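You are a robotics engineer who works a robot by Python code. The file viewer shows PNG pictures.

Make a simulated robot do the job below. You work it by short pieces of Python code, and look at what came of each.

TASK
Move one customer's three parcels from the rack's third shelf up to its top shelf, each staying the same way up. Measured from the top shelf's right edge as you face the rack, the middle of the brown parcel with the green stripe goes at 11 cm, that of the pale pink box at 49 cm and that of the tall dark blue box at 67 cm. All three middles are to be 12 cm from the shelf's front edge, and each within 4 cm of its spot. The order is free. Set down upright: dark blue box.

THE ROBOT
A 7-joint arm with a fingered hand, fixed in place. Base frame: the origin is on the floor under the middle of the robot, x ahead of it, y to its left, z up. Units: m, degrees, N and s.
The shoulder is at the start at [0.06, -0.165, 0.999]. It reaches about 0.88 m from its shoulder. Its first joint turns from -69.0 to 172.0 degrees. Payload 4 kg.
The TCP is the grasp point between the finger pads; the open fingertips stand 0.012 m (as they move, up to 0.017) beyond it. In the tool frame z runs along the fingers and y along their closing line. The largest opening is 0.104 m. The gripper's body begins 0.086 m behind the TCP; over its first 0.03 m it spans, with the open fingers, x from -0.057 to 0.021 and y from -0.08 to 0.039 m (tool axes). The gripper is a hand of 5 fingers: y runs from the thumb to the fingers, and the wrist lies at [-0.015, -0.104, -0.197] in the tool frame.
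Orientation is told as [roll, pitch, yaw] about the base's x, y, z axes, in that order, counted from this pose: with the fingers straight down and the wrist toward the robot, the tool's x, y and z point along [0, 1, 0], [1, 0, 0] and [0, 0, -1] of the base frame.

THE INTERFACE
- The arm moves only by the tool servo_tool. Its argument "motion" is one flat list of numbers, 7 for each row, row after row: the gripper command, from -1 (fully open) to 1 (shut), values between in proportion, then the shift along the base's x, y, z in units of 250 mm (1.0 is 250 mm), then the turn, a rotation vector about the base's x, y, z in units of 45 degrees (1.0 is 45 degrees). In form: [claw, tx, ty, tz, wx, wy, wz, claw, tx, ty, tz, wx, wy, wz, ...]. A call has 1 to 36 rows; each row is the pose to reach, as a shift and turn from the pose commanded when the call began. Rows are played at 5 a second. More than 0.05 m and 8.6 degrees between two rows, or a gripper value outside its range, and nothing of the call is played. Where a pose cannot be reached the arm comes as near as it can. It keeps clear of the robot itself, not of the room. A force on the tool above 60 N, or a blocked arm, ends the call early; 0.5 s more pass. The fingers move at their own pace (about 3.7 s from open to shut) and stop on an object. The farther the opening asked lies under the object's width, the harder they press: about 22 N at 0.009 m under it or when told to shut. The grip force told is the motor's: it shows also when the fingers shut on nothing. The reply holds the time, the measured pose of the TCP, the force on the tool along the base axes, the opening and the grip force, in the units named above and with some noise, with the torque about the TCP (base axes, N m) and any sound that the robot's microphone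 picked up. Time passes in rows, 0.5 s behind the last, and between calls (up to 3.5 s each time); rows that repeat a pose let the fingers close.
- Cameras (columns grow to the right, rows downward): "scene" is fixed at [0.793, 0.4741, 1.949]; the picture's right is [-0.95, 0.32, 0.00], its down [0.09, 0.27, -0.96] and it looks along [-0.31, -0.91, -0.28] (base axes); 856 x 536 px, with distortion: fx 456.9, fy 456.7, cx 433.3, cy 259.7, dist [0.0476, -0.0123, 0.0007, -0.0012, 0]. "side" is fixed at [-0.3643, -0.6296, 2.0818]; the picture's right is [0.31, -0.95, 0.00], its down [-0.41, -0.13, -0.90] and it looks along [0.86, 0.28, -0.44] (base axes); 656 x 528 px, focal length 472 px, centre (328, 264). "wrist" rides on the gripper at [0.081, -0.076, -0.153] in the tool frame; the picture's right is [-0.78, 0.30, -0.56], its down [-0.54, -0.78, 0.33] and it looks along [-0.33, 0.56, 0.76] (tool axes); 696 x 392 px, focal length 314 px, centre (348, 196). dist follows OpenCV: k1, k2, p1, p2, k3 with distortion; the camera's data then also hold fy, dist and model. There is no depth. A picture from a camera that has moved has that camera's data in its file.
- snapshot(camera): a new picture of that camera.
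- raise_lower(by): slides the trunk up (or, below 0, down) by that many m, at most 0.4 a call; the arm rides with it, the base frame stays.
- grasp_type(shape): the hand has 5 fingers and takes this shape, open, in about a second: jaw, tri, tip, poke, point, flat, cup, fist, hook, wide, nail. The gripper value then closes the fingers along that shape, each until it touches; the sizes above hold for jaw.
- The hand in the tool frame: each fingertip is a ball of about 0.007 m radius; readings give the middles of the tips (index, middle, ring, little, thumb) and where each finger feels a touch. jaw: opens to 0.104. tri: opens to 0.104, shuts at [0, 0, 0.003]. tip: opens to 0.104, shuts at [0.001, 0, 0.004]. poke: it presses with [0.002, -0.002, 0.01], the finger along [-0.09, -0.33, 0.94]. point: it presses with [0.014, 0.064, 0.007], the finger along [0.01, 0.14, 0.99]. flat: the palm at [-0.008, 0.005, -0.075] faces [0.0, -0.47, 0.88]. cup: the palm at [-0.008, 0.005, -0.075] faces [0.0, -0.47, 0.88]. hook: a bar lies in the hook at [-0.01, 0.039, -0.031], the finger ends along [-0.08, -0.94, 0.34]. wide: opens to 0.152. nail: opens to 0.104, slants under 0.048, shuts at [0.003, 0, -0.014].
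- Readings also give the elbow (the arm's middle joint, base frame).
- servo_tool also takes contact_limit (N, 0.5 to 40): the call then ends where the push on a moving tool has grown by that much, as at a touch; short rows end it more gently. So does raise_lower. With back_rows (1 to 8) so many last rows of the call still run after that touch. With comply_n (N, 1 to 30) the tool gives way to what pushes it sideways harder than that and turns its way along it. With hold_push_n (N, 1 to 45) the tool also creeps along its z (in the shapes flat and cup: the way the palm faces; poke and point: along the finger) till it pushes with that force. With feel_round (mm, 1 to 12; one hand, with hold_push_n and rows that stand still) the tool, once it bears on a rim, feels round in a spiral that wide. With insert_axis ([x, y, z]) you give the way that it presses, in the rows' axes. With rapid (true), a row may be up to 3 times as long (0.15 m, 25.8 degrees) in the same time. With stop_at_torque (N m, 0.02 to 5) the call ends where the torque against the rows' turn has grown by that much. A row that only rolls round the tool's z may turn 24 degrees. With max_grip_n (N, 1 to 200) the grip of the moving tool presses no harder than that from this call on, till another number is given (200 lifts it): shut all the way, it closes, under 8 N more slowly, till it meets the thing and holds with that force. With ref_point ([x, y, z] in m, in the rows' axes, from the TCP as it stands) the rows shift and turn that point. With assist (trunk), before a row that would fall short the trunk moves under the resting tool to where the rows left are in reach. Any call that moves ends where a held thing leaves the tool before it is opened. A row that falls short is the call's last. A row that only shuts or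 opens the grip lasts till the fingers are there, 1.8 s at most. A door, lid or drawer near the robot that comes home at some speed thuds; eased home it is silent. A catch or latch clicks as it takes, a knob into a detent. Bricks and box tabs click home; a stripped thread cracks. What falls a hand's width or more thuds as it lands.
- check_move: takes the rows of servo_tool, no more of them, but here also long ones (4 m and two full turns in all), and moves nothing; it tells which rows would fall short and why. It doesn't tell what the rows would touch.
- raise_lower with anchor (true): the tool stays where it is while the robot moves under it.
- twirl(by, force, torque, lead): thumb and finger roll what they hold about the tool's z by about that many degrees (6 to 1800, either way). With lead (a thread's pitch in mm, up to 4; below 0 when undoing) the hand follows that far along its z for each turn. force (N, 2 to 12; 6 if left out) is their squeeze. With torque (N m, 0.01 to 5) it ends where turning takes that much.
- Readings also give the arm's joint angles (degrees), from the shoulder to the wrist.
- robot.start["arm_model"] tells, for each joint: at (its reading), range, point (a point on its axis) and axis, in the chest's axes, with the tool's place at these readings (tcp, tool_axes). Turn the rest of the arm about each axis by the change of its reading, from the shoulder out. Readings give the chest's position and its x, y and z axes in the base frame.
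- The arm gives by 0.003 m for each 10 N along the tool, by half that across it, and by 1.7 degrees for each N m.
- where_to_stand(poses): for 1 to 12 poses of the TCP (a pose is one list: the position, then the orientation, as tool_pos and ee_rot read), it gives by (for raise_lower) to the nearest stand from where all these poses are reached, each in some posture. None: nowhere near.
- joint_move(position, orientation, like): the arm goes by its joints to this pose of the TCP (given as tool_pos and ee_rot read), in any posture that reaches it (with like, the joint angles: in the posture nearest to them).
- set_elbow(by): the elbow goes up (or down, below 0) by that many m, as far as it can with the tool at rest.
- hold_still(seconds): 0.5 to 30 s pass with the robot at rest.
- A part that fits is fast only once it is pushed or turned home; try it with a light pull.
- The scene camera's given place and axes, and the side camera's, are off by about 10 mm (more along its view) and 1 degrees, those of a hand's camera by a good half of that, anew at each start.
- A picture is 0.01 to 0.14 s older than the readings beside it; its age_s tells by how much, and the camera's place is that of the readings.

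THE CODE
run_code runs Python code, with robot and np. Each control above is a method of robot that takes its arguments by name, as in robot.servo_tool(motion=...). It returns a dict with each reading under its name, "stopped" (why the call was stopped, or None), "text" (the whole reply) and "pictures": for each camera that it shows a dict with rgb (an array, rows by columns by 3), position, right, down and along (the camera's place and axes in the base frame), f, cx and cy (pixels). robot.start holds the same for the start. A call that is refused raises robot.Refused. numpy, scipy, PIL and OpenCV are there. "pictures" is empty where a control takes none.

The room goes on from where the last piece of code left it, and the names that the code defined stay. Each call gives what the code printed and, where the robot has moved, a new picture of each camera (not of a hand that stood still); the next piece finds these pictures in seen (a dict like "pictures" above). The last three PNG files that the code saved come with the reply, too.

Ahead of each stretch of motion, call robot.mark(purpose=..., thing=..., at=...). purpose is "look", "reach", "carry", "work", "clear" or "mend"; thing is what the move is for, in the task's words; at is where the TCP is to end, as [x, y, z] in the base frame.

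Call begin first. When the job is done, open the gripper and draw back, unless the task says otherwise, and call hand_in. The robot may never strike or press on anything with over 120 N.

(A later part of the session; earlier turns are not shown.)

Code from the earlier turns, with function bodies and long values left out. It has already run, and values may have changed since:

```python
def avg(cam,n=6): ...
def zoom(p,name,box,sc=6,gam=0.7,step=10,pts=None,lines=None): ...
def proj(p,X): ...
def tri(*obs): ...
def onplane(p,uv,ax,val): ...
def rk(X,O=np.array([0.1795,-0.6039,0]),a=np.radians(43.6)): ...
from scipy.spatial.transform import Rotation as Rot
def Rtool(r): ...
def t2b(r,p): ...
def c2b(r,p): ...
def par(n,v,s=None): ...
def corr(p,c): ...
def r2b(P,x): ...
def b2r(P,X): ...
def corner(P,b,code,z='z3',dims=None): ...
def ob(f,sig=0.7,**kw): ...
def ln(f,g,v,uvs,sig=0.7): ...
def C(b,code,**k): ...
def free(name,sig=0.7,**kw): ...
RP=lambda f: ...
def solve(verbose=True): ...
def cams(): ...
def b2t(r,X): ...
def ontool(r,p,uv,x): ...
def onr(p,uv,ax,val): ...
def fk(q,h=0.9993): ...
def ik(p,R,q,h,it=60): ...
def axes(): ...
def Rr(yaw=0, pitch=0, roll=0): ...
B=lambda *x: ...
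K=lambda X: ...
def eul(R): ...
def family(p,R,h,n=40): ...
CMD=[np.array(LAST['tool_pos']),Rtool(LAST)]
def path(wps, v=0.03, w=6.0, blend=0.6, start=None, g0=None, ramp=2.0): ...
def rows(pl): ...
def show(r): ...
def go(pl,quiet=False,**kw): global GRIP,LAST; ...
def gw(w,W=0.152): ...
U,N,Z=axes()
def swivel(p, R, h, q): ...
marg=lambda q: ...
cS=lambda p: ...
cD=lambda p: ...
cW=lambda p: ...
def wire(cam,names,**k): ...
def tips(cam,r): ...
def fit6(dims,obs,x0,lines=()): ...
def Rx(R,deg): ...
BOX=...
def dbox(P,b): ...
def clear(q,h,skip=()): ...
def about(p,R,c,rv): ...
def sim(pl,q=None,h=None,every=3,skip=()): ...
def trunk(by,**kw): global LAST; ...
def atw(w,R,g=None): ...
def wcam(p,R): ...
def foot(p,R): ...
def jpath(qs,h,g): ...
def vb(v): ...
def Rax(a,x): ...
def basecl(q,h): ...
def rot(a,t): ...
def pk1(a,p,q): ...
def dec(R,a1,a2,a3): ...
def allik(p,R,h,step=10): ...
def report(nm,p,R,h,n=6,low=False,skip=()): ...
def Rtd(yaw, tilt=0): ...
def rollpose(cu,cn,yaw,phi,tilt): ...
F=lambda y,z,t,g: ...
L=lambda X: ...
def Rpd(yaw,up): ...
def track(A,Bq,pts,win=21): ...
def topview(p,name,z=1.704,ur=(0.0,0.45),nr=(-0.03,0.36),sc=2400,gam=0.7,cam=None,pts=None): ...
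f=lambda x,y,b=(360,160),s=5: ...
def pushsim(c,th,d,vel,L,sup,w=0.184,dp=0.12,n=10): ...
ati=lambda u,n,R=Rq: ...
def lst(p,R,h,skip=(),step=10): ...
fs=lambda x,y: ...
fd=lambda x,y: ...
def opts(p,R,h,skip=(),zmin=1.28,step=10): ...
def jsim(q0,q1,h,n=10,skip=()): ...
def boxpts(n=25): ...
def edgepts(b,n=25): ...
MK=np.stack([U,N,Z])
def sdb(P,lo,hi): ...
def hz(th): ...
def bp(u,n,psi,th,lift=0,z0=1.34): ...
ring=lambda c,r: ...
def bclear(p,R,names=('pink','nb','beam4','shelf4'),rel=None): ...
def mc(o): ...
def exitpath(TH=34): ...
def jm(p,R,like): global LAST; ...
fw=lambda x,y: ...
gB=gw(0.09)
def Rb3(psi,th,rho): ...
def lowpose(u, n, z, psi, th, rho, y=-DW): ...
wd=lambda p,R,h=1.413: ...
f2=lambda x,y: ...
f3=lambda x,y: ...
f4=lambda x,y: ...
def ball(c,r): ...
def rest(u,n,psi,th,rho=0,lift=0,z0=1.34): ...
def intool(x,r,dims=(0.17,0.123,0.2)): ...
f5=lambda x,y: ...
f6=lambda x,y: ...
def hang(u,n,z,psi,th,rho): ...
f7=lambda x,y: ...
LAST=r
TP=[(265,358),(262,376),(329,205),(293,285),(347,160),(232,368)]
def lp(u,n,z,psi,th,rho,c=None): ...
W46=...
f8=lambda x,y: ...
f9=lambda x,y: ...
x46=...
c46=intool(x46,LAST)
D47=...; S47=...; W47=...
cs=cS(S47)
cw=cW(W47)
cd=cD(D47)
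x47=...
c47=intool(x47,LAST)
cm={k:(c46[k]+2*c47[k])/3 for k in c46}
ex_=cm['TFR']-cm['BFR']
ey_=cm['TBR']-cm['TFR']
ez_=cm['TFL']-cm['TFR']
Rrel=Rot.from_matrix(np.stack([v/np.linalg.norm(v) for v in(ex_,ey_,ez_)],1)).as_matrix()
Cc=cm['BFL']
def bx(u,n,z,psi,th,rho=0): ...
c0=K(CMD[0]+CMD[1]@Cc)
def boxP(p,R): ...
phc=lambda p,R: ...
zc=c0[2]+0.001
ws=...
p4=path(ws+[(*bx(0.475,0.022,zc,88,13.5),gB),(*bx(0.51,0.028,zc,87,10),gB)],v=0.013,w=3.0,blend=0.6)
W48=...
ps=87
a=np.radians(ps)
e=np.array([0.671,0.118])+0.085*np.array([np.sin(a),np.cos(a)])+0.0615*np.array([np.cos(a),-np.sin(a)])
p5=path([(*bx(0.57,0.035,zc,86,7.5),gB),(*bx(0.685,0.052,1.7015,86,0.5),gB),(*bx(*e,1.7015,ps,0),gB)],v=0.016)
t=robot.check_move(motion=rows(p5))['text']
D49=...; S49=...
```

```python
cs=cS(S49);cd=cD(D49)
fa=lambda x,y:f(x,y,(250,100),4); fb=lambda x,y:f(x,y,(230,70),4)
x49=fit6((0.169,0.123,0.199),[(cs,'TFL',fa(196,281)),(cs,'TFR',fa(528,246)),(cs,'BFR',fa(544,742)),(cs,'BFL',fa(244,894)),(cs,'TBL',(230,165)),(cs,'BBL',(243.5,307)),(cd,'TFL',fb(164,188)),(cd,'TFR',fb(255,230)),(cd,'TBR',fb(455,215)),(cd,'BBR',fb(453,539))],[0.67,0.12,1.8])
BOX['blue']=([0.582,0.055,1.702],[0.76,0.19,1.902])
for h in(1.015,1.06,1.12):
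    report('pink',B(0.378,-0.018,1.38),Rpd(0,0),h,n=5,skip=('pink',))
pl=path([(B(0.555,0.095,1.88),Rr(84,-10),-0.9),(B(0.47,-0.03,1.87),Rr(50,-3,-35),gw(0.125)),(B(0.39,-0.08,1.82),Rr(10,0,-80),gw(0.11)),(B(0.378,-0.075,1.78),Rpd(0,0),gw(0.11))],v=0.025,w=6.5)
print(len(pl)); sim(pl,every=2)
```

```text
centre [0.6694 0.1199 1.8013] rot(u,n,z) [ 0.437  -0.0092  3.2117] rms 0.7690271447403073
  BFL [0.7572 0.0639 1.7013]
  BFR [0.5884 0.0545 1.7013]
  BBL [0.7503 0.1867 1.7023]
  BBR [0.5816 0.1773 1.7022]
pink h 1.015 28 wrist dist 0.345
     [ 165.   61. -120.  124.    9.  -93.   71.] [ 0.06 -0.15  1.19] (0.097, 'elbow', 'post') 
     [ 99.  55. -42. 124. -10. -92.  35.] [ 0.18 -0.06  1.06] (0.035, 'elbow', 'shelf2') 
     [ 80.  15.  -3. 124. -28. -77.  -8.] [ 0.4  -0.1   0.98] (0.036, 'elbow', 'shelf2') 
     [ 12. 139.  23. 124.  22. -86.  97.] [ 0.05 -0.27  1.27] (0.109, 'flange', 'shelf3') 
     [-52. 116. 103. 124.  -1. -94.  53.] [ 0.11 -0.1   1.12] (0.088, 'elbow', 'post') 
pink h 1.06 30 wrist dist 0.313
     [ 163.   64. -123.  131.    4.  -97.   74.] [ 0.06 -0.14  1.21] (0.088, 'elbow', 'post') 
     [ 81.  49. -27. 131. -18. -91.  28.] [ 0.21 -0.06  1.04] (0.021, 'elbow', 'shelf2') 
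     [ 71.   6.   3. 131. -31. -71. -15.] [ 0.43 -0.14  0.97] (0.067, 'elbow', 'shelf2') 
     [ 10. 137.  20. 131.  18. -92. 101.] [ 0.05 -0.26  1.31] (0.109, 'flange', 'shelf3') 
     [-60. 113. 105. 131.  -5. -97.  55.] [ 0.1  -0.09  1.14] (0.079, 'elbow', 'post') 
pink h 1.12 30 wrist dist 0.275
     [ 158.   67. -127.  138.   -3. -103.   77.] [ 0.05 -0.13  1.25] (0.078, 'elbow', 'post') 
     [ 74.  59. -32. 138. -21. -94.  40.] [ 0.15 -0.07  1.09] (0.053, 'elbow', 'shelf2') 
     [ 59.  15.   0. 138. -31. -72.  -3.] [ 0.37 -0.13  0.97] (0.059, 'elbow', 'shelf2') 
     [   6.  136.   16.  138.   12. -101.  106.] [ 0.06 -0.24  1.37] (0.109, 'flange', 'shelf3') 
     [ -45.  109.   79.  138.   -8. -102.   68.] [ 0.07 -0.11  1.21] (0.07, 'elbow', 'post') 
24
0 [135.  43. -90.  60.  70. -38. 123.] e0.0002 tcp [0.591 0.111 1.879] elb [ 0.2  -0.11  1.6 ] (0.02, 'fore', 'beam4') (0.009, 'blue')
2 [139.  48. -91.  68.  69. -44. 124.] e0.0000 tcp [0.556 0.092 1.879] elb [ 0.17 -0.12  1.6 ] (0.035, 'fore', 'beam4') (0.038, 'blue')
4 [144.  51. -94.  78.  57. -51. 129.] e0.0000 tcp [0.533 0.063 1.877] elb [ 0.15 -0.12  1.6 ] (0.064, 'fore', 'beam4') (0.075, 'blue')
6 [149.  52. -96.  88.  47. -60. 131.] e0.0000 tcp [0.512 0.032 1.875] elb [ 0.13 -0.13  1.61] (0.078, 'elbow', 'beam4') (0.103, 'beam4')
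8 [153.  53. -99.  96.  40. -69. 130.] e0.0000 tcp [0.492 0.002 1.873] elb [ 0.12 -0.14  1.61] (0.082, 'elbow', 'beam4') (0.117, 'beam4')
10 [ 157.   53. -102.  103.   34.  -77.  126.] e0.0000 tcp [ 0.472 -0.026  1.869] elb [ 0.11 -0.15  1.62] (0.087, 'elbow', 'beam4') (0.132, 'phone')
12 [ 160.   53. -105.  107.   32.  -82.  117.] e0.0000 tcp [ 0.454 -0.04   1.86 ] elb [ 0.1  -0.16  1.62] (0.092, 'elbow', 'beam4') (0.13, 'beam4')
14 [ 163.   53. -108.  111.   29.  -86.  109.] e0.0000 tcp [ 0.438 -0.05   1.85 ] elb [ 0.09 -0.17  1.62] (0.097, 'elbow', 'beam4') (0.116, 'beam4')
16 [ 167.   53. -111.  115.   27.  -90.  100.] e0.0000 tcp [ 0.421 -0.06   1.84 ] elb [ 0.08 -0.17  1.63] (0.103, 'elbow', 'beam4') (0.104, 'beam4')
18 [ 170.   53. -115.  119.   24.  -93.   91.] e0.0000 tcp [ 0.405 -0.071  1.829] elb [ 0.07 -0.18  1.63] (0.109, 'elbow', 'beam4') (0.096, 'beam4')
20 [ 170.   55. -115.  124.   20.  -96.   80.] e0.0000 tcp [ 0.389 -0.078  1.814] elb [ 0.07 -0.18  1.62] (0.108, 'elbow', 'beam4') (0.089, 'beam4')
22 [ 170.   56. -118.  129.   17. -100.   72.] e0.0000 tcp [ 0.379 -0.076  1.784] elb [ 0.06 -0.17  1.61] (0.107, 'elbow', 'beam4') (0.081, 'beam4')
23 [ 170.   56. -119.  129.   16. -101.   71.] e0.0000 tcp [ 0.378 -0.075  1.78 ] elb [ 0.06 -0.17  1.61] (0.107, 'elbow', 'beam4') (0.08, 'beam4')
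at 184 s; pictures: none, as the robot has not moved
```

```python
Rk=Rpd(3,0); gO=gw(0.108)
p0=CMD[0]-Z*0.0025; R0_=CMD[1].copy()
rel=[(CMD[0]-Z*0.0015,R0_,gw(0.105)),(p0,R0_,gw(0.12)),(p0,R0_,gw(0.128)),(p0-U*0.001,R0_,gw(0.135)),(p0-U*0.004,R0_,gw(0.14))]
pl=rel+path([(B(0.56,0.10,1.878),Rr(84,-11),gw(0.14)),(B(0.475,-0.025,1.87),Rr(50,-3,-35),gw(0.125)),(B(0.40,-0.072,1.82),Rr(14,0,-78),gO),(B(0.381,-0.075,1.779),Rk,gO)],v=0.025,w=6.5,start=rel[-1][:2],g0=rel[-1][2])
print(len(pl),robot.check_move(motion=rows(pl))['text'][:200])
q=np.array(LAST['joint angles'],float)
for p,R,g in pl: q,e=ik(p,R,q,1.415)
print(np.round(q),[clear(q,h) for h in np.linspace(1.415,1.015,9)])
s0=(B(0.381,-0.075,1.379),Rk)
pk=path([(B(0.382,-0.018,1.379),Rk,gO),(B(0.384,-0.025,1.40),Rk,gO),(B(0.44,-0.12,1.46),Rpd(10,3),gO),(B(0.47,-0.16,1.52),Rpd(12,3),gO)],start=s0,g0=gO)
sim(pk,q,1.015,skip=('pink',),every=2)
for p,R,g in pk: q,e=ik(p,R,q,1.015)
pk2=path([(B(0.495,-0.025,1.755),Rpd(0,2),gO),(B(0.497,-0.016,1.741),Rpd(0,0),gO),(B(0.49,-0.06,1.75),Rpd(0,0),gO),(B(0.49,-0.055,1.79),Rpd(0,0),gO),(B(0.49,0.042,1.79),Rpd(0,0),gO)],start=(B(0.47,-0.16,1.77),Rpd(12,3)),g0=gO)
sim(pk2,q,1.265,skip=('pink',),every=2)
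```

```text
28 every row is in reach
fingertips at the last pose, as now bent (base frame): [[0.397, -0.274, 1.848], [0.387, -0.288, 1.847], [0.374, -0.3, 1.846], [0.352, -0.3, 1.837], [0.393, -0.279, 1.711]]
[ 170.   58. -118.  130.   16.  -98.   72.] [(0.107, 'elbow', 'beam4'), (0.11, 'elbow', 'post'), (0.11, 'elbow', 'post'), (0.11, 'elbow', 'post'), (0.104, 'elbow', 'shelf3'), (0.095, 'elbow', 'shelf3'), (0.095, 'elbow', 'shelf3'), (0.103, 'elbow', 'shelf3'), (0.11, 'elbow', 'post')]
0 [ 170.   58. -119.  129.   16.  -97.   72.] e0.0001 tcp [ 0.381 -0.068  1.379] elb [ 0.06 -0.17  1.2 ] (0.107, 'elbow', 'post') (0.073, 'shelf3')
2 [ 168.   61. -121.  125.   12.  -91.   72.] e0.0000 tcp [ 0.383 -0.028  1.385] elb [ 0.06 -0.16  1.19] (0.099, 'elbow', 'post') (0.033, 'shelf3')
4 [ 168.   56. -118.  121.   16.  -90.   72.] e0.0000 tcp [ 0.399 -0.051  1.416] elb [ 0.07 -0.17  1.22] (0.114, 'elbow', 'post') (0.054, 'shelf3')
6 [ 169.   49. -114.  119.   20.  -91.   73.] e0.0000 tcp [ 0.424 -0.093  1.443] elb [ 0.09 -0.19  1.25] (0.121, 'elbow', 'shelf3') (0.096, 'shelf3')
8 [ 170.   43. -111.  114.   24.  -91.   73.] e0.0000 tcp [ 0.448 -0.131  1.477] elb [ 0.11 -0.21  1.27] (0.133, 'elbow', 'shelf3') (0.139, 'shelf3')
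10 [ 170.   36. -108.  106.   28.  -89.   70.] e0.0000 tcp [ 0.467 -0.156  1.515] elb [ 0.13 -0.23  1.29] (0.149, 'elbow', 'shelf3') (0.166, 'beam4')
11 [ 170.   36. -107.  104.   28.  -88.   70.] e0.0000 tcp [ 0.47 -0.16  1.52] elb [ 0.14 -0.23  1.3 ] (0.152, 'elbow', 'shelf3') (0.168, 'beam4')
0 [ 170.   36. -108.  104.   27.  -88.   70.] e0.0001 tcp [ 0.471 -0.153  1.769] elb [ 0.14 -0.23  1.55] (0.18, 'elbow', 'beam4') (0.153, 'beam4')
2 [ 166.   36. -112.  101.   23.  -87.   71.] e0.0000 tcp [ 0.48  -0.105  1.764] elb [ 0.15 -0.21  1.54] (0.173, 'elbow', 'beam4') (0.106, 'beam4')
4 [ 162.   35. -116.   95.   18.  -85.   72.] e0.0000 tcp [ 0.49  -0.05   1.757] elb [ 0.17 -0.2   1.54] (0.139, 'flange', 'beam4') (0.052, 'beam4')
6 [ 160.   34. -117.   93.   18.  -87.   73.] e0.0001 tcp [ 0.494 -0.033  1.746] elb [ 0.18 -0.2   1.54] (0.124, 'flange', 'beam4') (0.038, 'beam4')
8 [ 162.   31. -115.   90.   21.  -86.   69.] e0.0000 tcp [ 0.49  -0.054  1.774] elb [ 0.18 -0.21  1.55] (0.146, 'flange', 'beam4') (0.059, 'beam4')
10 [ 160.   32. -116.   83.   20.  -79.   69.] e0.0000 tcp [ 0.49  -0.014  1.79 ] elb [ 0.19 -0.2   1.54] (0.109, 'flange', 'beam4') (0.019, 'beam4')
12 [ 157.   33. -117.   77.   17.  -73.   71.] e0.0000 tcp [0.49  0.035 1.79 ] elb [ 0.19 -0.19  1.53] (0.061, 'flange', 'beam4') (0.0, 'beam4')
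13 [ 156.   33. -117.   76.   17.  -72.   71.] e0.0001 tcp [0.49  0.042 1.79 ] elb [ 0.19 -0.19  1.53] (0.055, 'flange', 'beam4') (0.0, 'shelf4')
at 184 s; pictures: scene, wrist, side
```

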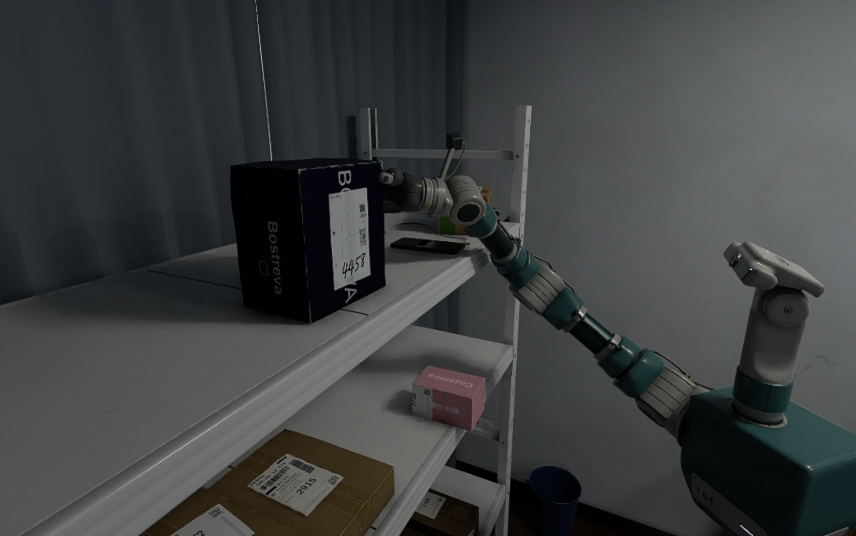

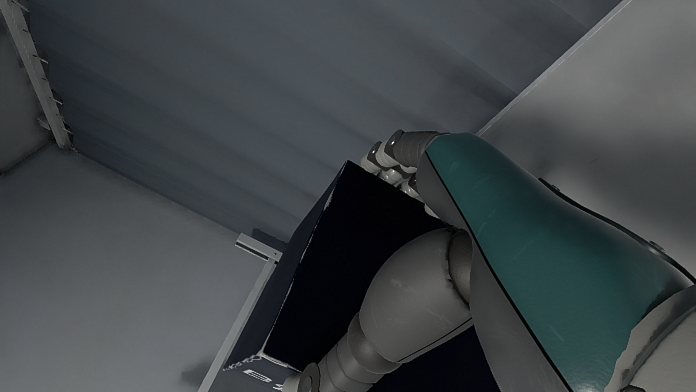

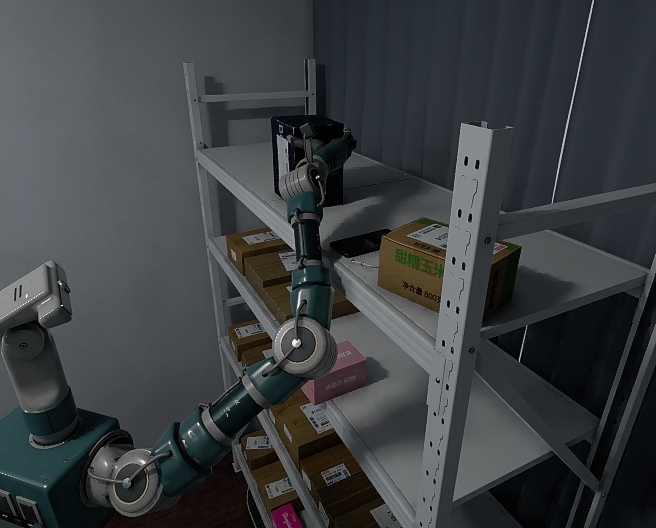

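```python
rel=[(p0,R0_,gB),(p0,R0_,gw(0.136)),(p0,R0_,gw(0.136))]
pl=rel+path([(B(0.565,0.108,1.877),Rr(84,-11),gw(0.138)),(B(0.53,0.065,1.877),Rr(75,-9,-8),gw(0.138)),(B(0.475,-0.025,1.865),Rr(50,-3,-35),gw(0.125)),(B(0.40,-0.072,1.815),Rr(14,0,-78),gO),(B(0.381,-0.075,1.779),Rk,gO)],v=0.022,w=6.5,start=rel[-1][:2],g0=rel[-1][2],ramp=2.5)
t=robot.check_move(motion=rows(pl))['text']; print(len(pl),t[:40],sim(pl,every=40))
if t.startswith('every'):
    robot.mark(purpose='clear',thing='tall dark blue box',at=[float(x) for x in pl[-1][0]])
    r=go(pl)
    q=np.array(r['joint angles']); cl=min(clear(q,h)[0] for h in np.linspace(1.415,1.015,17)); print(cl)
    if not r['stopped'] and cl>0.03 and np.linalg.norm(np.array(r['tool_pos'])-pl[-1][0])<0.004:
        robot.mark(purpose='reach',thing='pale pink box',at=[float(x) for x in B(0.382,-0.018,1.379)])
        r=trunk(-0.4)
    W50=avg('wrist');S50=avg('scene');D50=avg('side')
    zoom(W50,'a.png',(0,0,696,392),sc=2,gam=0.6,step=50)
    zoom(S50,'b.png',(390,320,590,480),sc=6,gam=0.6,step=20,pts=tips(cS(S50),LAST))
```

```text
0 [135.  43. -90.  60.  69. -37. 124.] e0.0000 tcp [0.596 0.114 1.876] elb [ 0.21 -0.11  1.6 ] (0.017, 'fore', 'beam4') (0.005, 'blue')
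26 [ 170.   58. -118.  130.   16.  -98.   72.] e0.0000 tcp [ 0.381 -0.075  1.779] elb [ 0.06 -0.17  1.61] (0.108, 'elbow', 'beam4') (0.08, 'beam4')
27 every row is in reach
fingertips at the  0.017
time: 190.9
tool_pos: [0.3939, -0.2812, 1.7799]
ee_rot: [142.8, -89.8, 175.4]
contact_force: [0.4, 0.3, 0.3]
torque: [-0.01, 0.03, -0.01]
grip_width: 0.1067
grip_force: 0.0
shape: wide
fingertips: [[0.006, 0.061, 0.0021], [-0.0109, 0.0611, 0.0029], [-0.0284, 0.0615, -0.0012], [-0.0424, 0.0599, -0.0206], [-0.0001, -0.0621, 0.0014]]
joint angles: [150.6, 60.1, -95.2, 130.3, 10.5, -101.9, 60.4]
elbow: [0.1537, -0.4477, 1.5737]
joints allow a turn about the tool's z of: [20.0, -170.0]
trunk travel left (down, up): [-0.91, 0.0]
chest position: [0.0007, -0.0049, 1.4158]
chest axes: [[1.0, 0.0, -0.0012], [0.0, 1.0, 0.0031], [0.0012, -0.0031, 1.0]]
  rack tcp [ 0.3801 -0.0762  1.7799] elbow [ 0.0927 -0.1296  1.5737]
0.059
time: 196.3
tool_pos: [0.3947, -0.2812, 1.3811]
ee_rot: [131.8, -89.8, -173.4]
contact_force: [-0.5, -0.3, -0.5]
torque: [-0.01, 0.02, -0.02]
grip_width: 0.1067
grip_force: 0.0
shape: wide
fingertips: [[0.006, 0.061, 0.0021], [-0.0109, 0.0611, 0.0029], [-0.0284, 0.0615, -0.0012], [-0.0424, 0.0599, -0.0206], [-0.0001, -0.0621, 0.0014]]
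joint angles: [150.8, 60.2, -95.4, 130.3, 10.6, -101.8, 60.5]
elbow: [0.1507, -0.45, 1.1768]
trunk travel left (down, up): [-0.51, 0.4]
chest position: [0.0019, -0.0029, 1.0159]
chest axes: [[1.0, 0.0, -0.0012], [0.0, 1.0, 0.003], [0.0012, -0.003, 1.0]]
  rack tcp [ 0.3807 -0.0757  1.3811] elbow [ 0.089  -0.1301  1.1768]
at 196 s; pictures: scene, wrist, side, a.png, b.png
```

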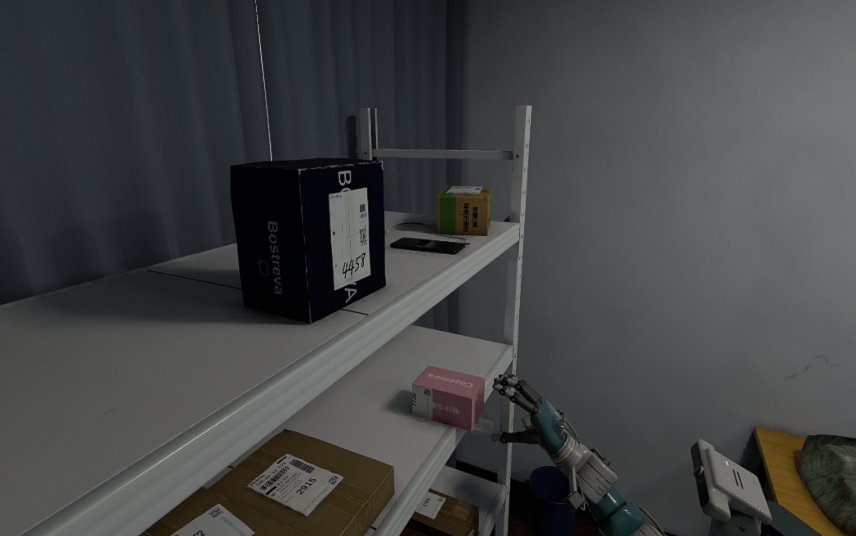

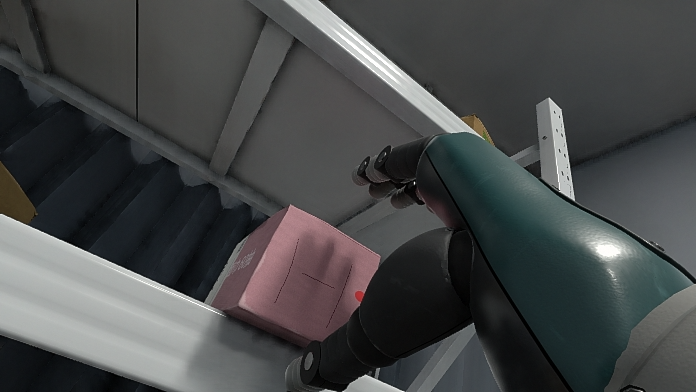

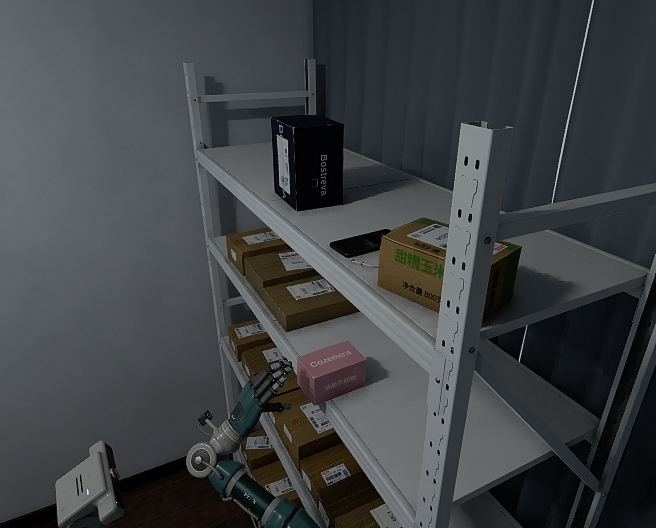

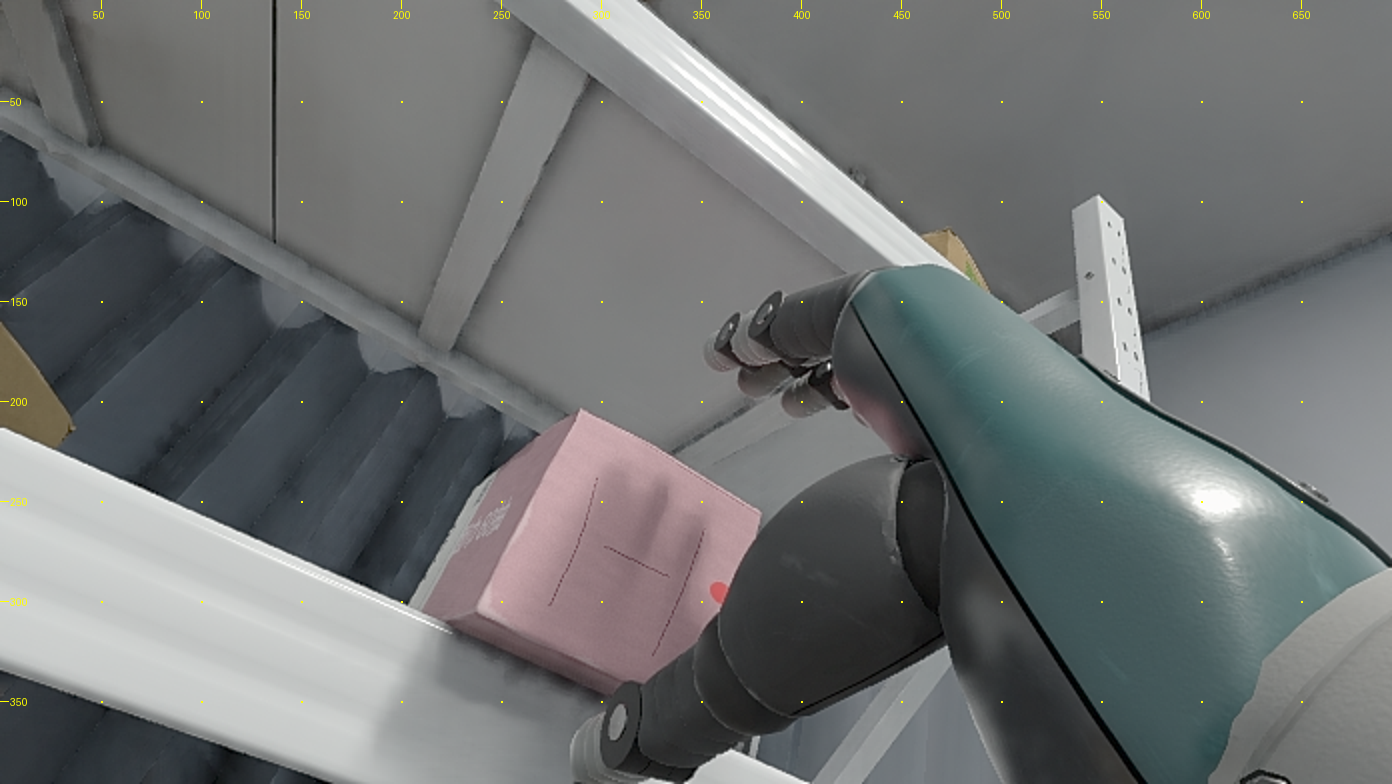

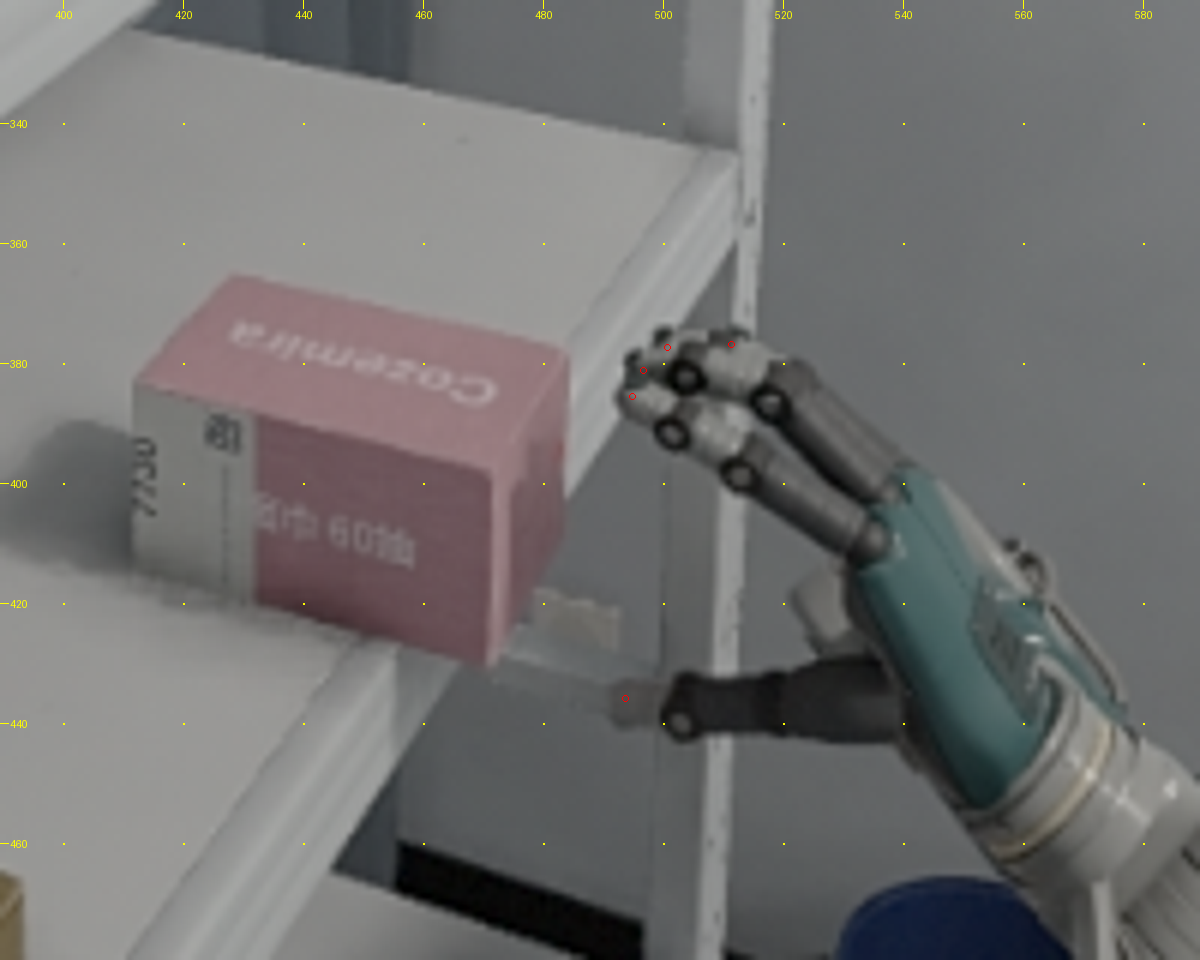

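```python
cs,cd,cw=cS(S50),cD(D50),cW(W50); fc=lambda x,y:f(x,y,(390,320),6)
obs=[(cs,'TBL',fc(132,381)),(cs,'TBR',fc(231,274)),(cs,'TFR',fc(569,347)),(cs,'TFL',fc(494,470)),(cs,'BFL',fc(488,668)),(cs,'BFR',fc(565,530)),(cs,'BBL',fc(134,571)),(cw,'TFL',fw(581,408)),(cw,'TFR',fw(762,511)),(cw,'BFL',fw(478,610))]
dmP=(0.086,0.136,0.078)
xp=fit6(dmP,obs,[0.375,0.036,1.378])
print(onr(cw,fw(478,610),2,1.3405),K(tri((cw,fw(581,408)),(cs,fc(494,470)))[0]),K(tri((cw,fw(478,610)),(cs,fc(488,668)))[0]),K(tri((cw,fw(762,511)),(cs,fc(569,347)))[0]))
print(K(CMD[0]))
```

```text
centre [0.3721 0.0356 1.3792] rot(u,n,z) [-1.5738  0.037  -1.0972] rms 0.8510423762691041
  BFL [ 0.4137 -0.0343  1.3421]
  BFR [ 0.3278 -0.0326  1.3421]
  BBL [0.4163 0.1017 1.3383]
  BBR [0.3304 0.1033 1.3384]
[ 0.4163 -0.0471  1.3405] [ 0.4131 -0.0344  1.4174] [ 0.4146 -0.0353  1.3421] [ 0.3295 -0.032   1.4197]
[ 0.381 -0.075  1.379]
at 196 s; pictures: none, as the robot has not moved
```

```python
Rk=Rpd(2,0); Pk=B(0.379,-0.017,1.378); gP=gw(0.048)
pl=path([(Pk,Rk,gw(0.09))],v=0.014)
pl+=[(Pk,Rk,gP)]*6
print(sim(pl,skip=('pink',),every=20))
r=go(pl)
W51=avg('wrist',4)
if not r['stopped'] and 0.07<r['grip_width']<0.086 and r['grip_force']>8:
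    robot.mark(purpose='carry',thing='pale pink box',at=[float(x) for x in B(0.497,-0.015,1.741)])
    pl=path([(B(0.38,-0.02,1.393),Rk,gP)],v=0.006)
    r=go(pl)
W52=avg('wrist');S52=avg('scene',3);D52=avg('side',3)
zoom(W51,'a.png',(150,100,500,392),sc=3.5,gam=0.6,step=20)
zoom(W52,'b.png',(150,100,500,392),sc=3.5,gam=0.6,step=20)
zoom(S52,'c.png',(390,320,590,480),sc=6,gam=0.6,step=20,pts=tips(cS(S52),LAST))
```

```text
0 [ 150.   61.  -96.  130.   10. -101.   61.] e0.0002 tcp [ 0.381 -0.072  1.379] elb [ 0.09 -0.13  1.17] (0.096, 'elbow', 'post') (0.077, 'shelf3')
12 [147.  65. -99. 125.   5. -92.  63.] e0.0000 tcp [ 0.379 -0.017  1.378] elb [ 0.08 -0.12  1.15] (0.084, 'elbow', 'post') (0.022, 'shelf3')
0.084
time: 199.9
tool_pos: [0.4336, -0.3232, 1.3795]
ee_rot: [-19.4, -89.7, -23.4]
contact_force: [0.0, -0.4, 2.1]
mean force: [-0.47, 0.12, 1.91]
torque: [-0.06, 0.18, -0.05]
grip_width: 0.077
grip_force: 21.6
shape: wide
fingertips: [[0.0044, 0.045, 0.0046], [-0.0106, 0.0449, 0.0043], [-0.0281, 0.0451, 0.0002], [-0.0428, 0.0438, -0.0135], [0.0004, -0.0434, 0.0042]]
touch: [[0.005, 0.0416, 0.0057], [-0.0113, 0.0391, 0.0043], [-0.0285, 0.0407, 0.0], [-0.0427, 0.0399, -0.01], [0.0002, -0.0379, 0.0029]]
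joint angles: [146.3, 64.5, -97.0, 124.8, 5.3, -92.9, 61.2]
elbow: [0.1541, -0.4637, 1.1508]
joints allow a turn about the tool's z of: [30.0, -200.0]
trunk travel left (down, up): [-0.51, 0.4]
chest position: [0.0017, -0.0029, 1.0159]
chest axes: [[1.0, 0.0, -0.001], [0.0, 1.0, 0.0029], [0.001, -0.0029, 1.0]]
  rack tcp [ 0.3782 -0.0185  1.3795] elbow [ 0.0817 -0.118   1.1508]
time: 201.4
tool_pos: [0.4334, -0.3207, 1.3928]
ee_rot: [-36.2, -89.9, -6.7]
contact_force: [0.0, 0.0, -2.2]
torque: [0.06, 0.08, 0.0]
grip_width: 0.0763
grip_force: 22.3
shape: wide
fingertips: [[0.006, 0.044, 0.0053], [-0.0098, 0.0442, 0.004], [-0.0268, 0.0437, 0.0006], [-0.0423, 0.0434, -0.0118], [0.0008, -0.0442, 0.0027]]
touch: [[0.0067, 0.0393, 0.0048], [-0.0108, 0.0404, 0.0044], [-0.0271, 0.0404, -0.0001], [-0.0433, 0.039, -0.0084], [0.0015, -0.0387, 0.003]]
joint angles: [148.7, 62.8, -97.8, 122.7, 6.9, -92.2, 60.8]
elbow: [0.152, -0.4555, 1.1591]
joints allow a turn about the tool's z of: [30.0, -190.0]
trunk travel left (down, up): [-0.51, 0.4]
chest position: [0.0018, -0.0032, 1.0132]
chest axes: [[1.0, 0.0, -0.0016], [0.0, 1.0, 0.0034], [0.0016, -0.0034, 1.0]]
  rack tcp [ 0.3799 -0.0204  1.3928] elbow [ 0.086  -0.1253  1.1591]
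at 201 s; pictures: scene, wrist, side, a.png, b.png, c.png
```

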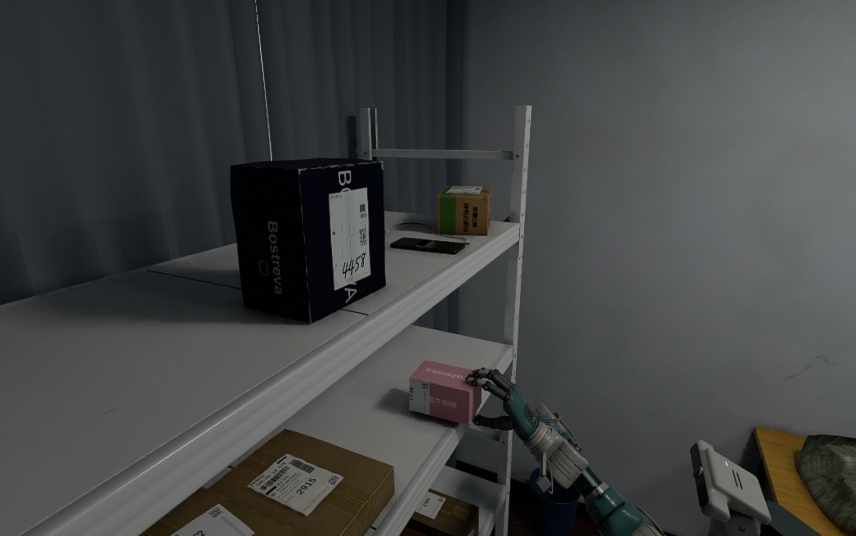

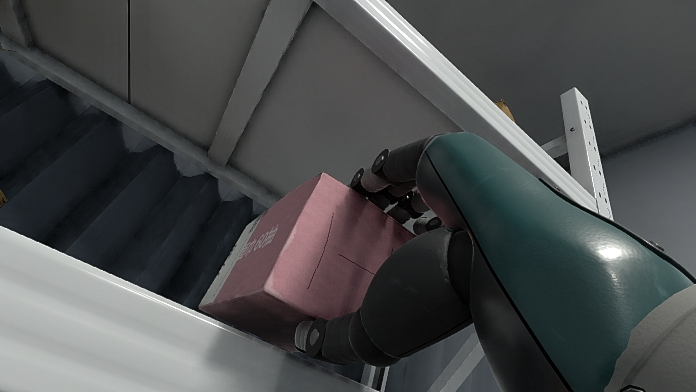

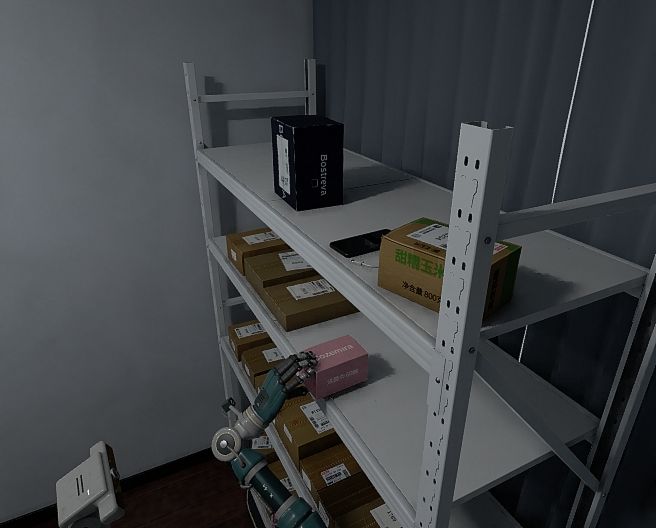

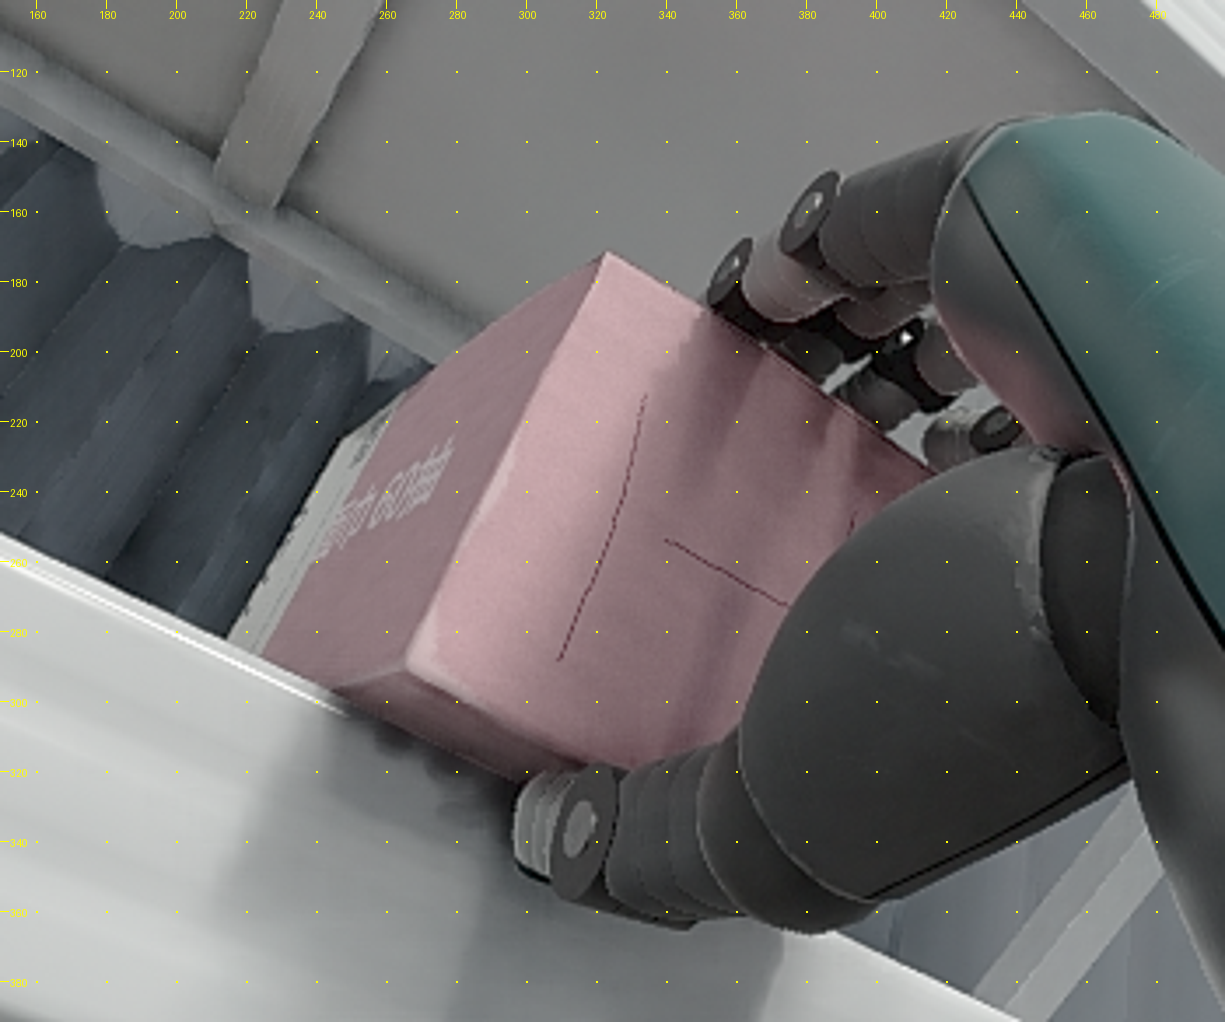

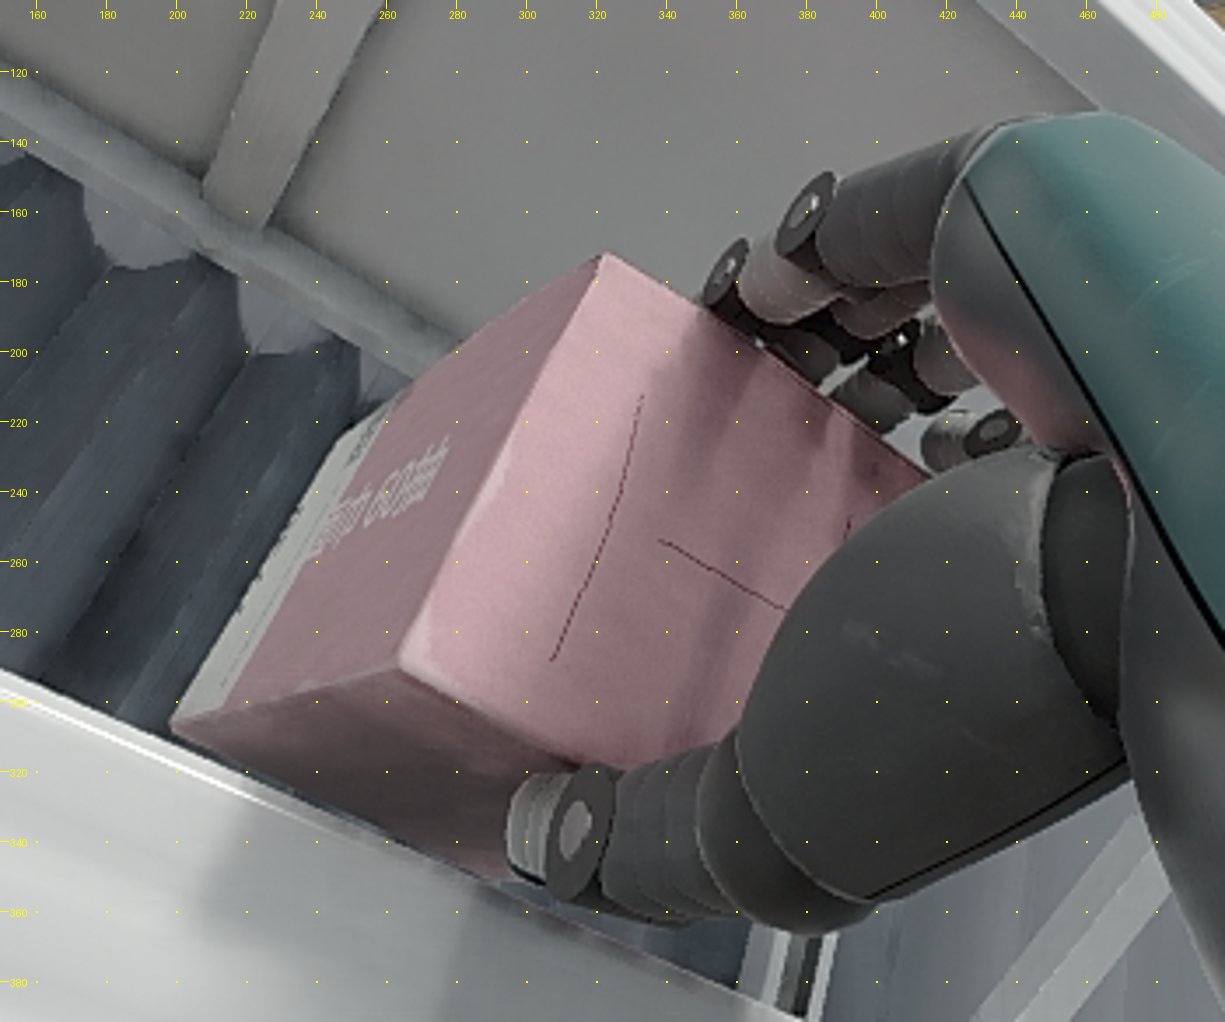

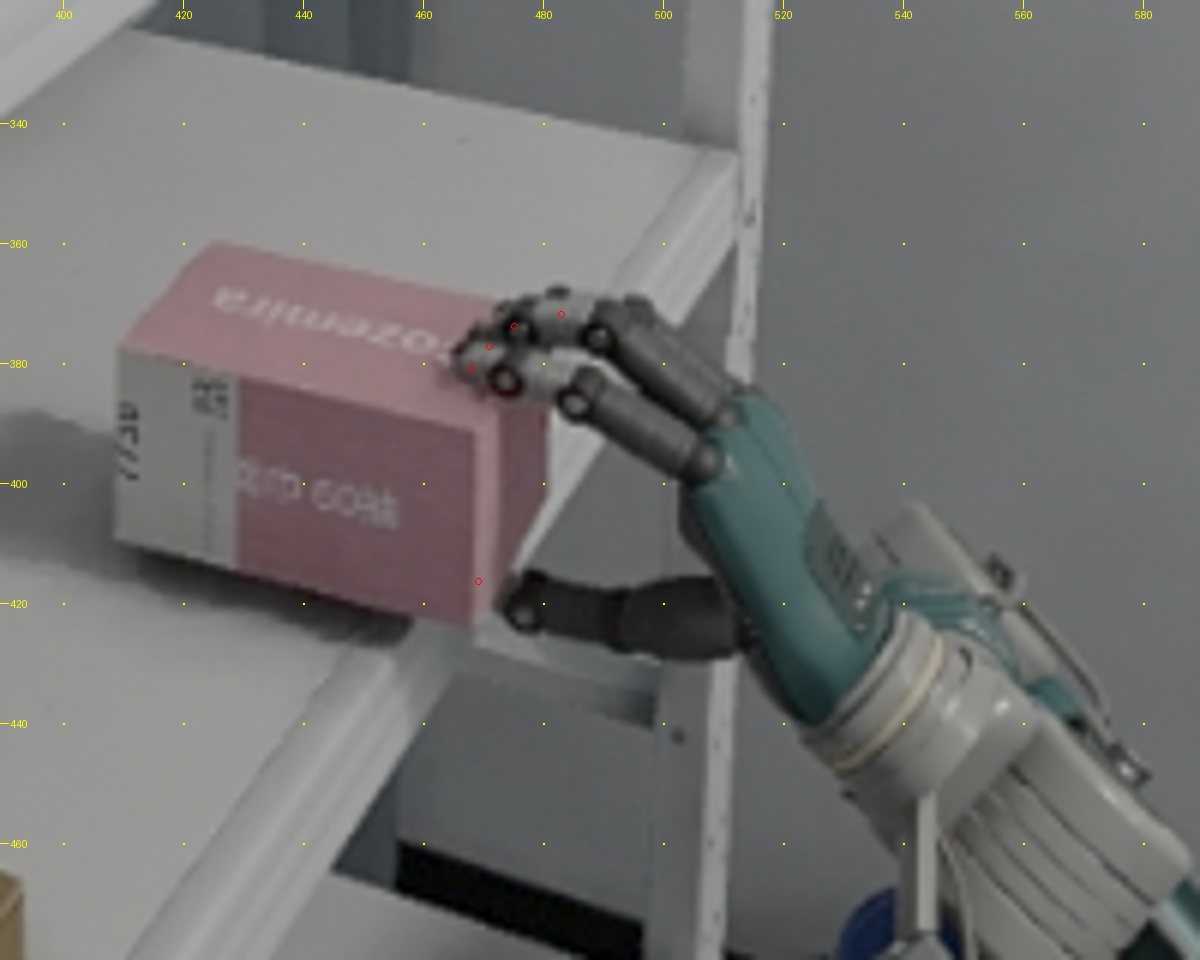

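```python
cs,cd,cw=cS(S52),cD(D52),cW(W52)
obs=[(cs,'TBL',fc(117,348)),(cs,'TBR',fc(213,240)),(cs,'TFL',fc(476,432)),(cs,'BFL',fc(472,629)),(cs,'BFR',fc(547,494)),(cs,'BBL',fc(115,538)),(cw,'TFL',f3(605,252)),(cw,'BFL',f3(400,667)),(cw,'BBL',f3(168,725)),(cw,'TBL',f3(339,436))]
xp=fit6(dmP,obs,[0.375,0.036,1.39],lines=[(cw,'TFL','TFR',f3(930,476))])
cp=intool(xp,LAST,dmP); comP=b2t(LAST,B(xp[:3])); print(comP)
pk=path([(B(0.40,-0.06,1.43),Rpd(4,1),gP),(B(0.45,-0.135,1.48),Rpd(8,2),gP),(B(0.475,-0.165,1.53),Rpd(8,2),gP)],v=0.025,ramp=2.5)
sim(pk,skip=('pink',),every=2)
print(robot.check_move(motion=rows(pk))['text'][:40])
```

```text
centre [0.3757 0.0417 1.3952] rot(u,n,z) [-0.1095 -0.8159 -3.3306] rms 1.0588650342024355
  BFL [ 0.4152 -0.0287  1.357 ]
  BFR [ 0.3294 -0.0237  1.3557]
  BBL [0.4231 0.107  1.3568]
  BBR [0.3373 0.112  1.3555]
  tool TFR [-0.0515  0.0409 -0.0049]
  tool TBR [-0.048   0.0409  0.131 ]
  tool BFR [-0.0503 -0.0371 -0.0049]
  tool BBR [-0.0468 -0.0371  0.131 ]
  tool TFL [ 0.0345  0.0422 -0.0071]
  tool BFL [ 0.0357 -0.0358 -0.0072]
  tool BBL [ 0.0392 -0.0358  0.1288]
  edge F at x=0 [ 0.     -3.3287 -0.0064] rel pitch 178.3
  edge B at x=0 [ 0.     -3.0993  0.1296] rel pitch 178.3
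[-0.0061  0.0025  0.0619]
0 [148.  63. -98. 122.   7. -91.  61.] e0.0000 tcp [ 0.382 -0.023  1.396] elb [ 0.08 -0.12  1.16] (0.091, 'elbow', 'post') (0.028, 'shelf3')
2 [150.  58. -96. 120.  10. -93.  60.] e0.0000 tcp [ 0.394 -0.049  1.419] elb [ 0.1  -0.13  1.18] (0.106, 'elbow', 'post') (0.053, 'shelf3')
4 [152.  52. -94. 117.  13. -95.  59.] e0.0000 tcp [ 0.415 -0.083  1.445] elb [ 0.12 -0.14  1.21] (0.102, 'elbow', 'shelf3') (0.087, 'shelf3')
6 [153.  46. -92. 114.  15. -97.  59.] e0.0000 tcp [ 0.438 -0.117  1.468] elb [ 0.14 -0.15  1.24] (0.098, 'elbow', 'shelf3') (0.125, 'shelf3')
8 [155.  39. -90. 107.  17. -97.  58.] e0.0000 tcp [ 0.459 -0.145  1.498] elb [ 0.17 -0.17  1.26] (0.107, 'elbow', 'shelf3') (0.162, 'beam4')
10 [156.  34. -90. 101.  19. -96.  56.] e0.0000 tcp [ 0.473 -0.163  1.526] elb [ 0.19 -0.19  1.28] (0.121, 'elbow', 'shelf3') (0.17, 'beam4')
11 [156.  33. -90. 100.  19. -96.  56.] e0.0000 tcp [ 0.475 -0.165  1.53 ] elb [ 0.19 -0.19  1.28] (0.123, 'elbow', 'shelf3') (0.172, 'beam4')
every row is in reach
fingertips at the
at 201 s; pictures: scene, wrist, side
```

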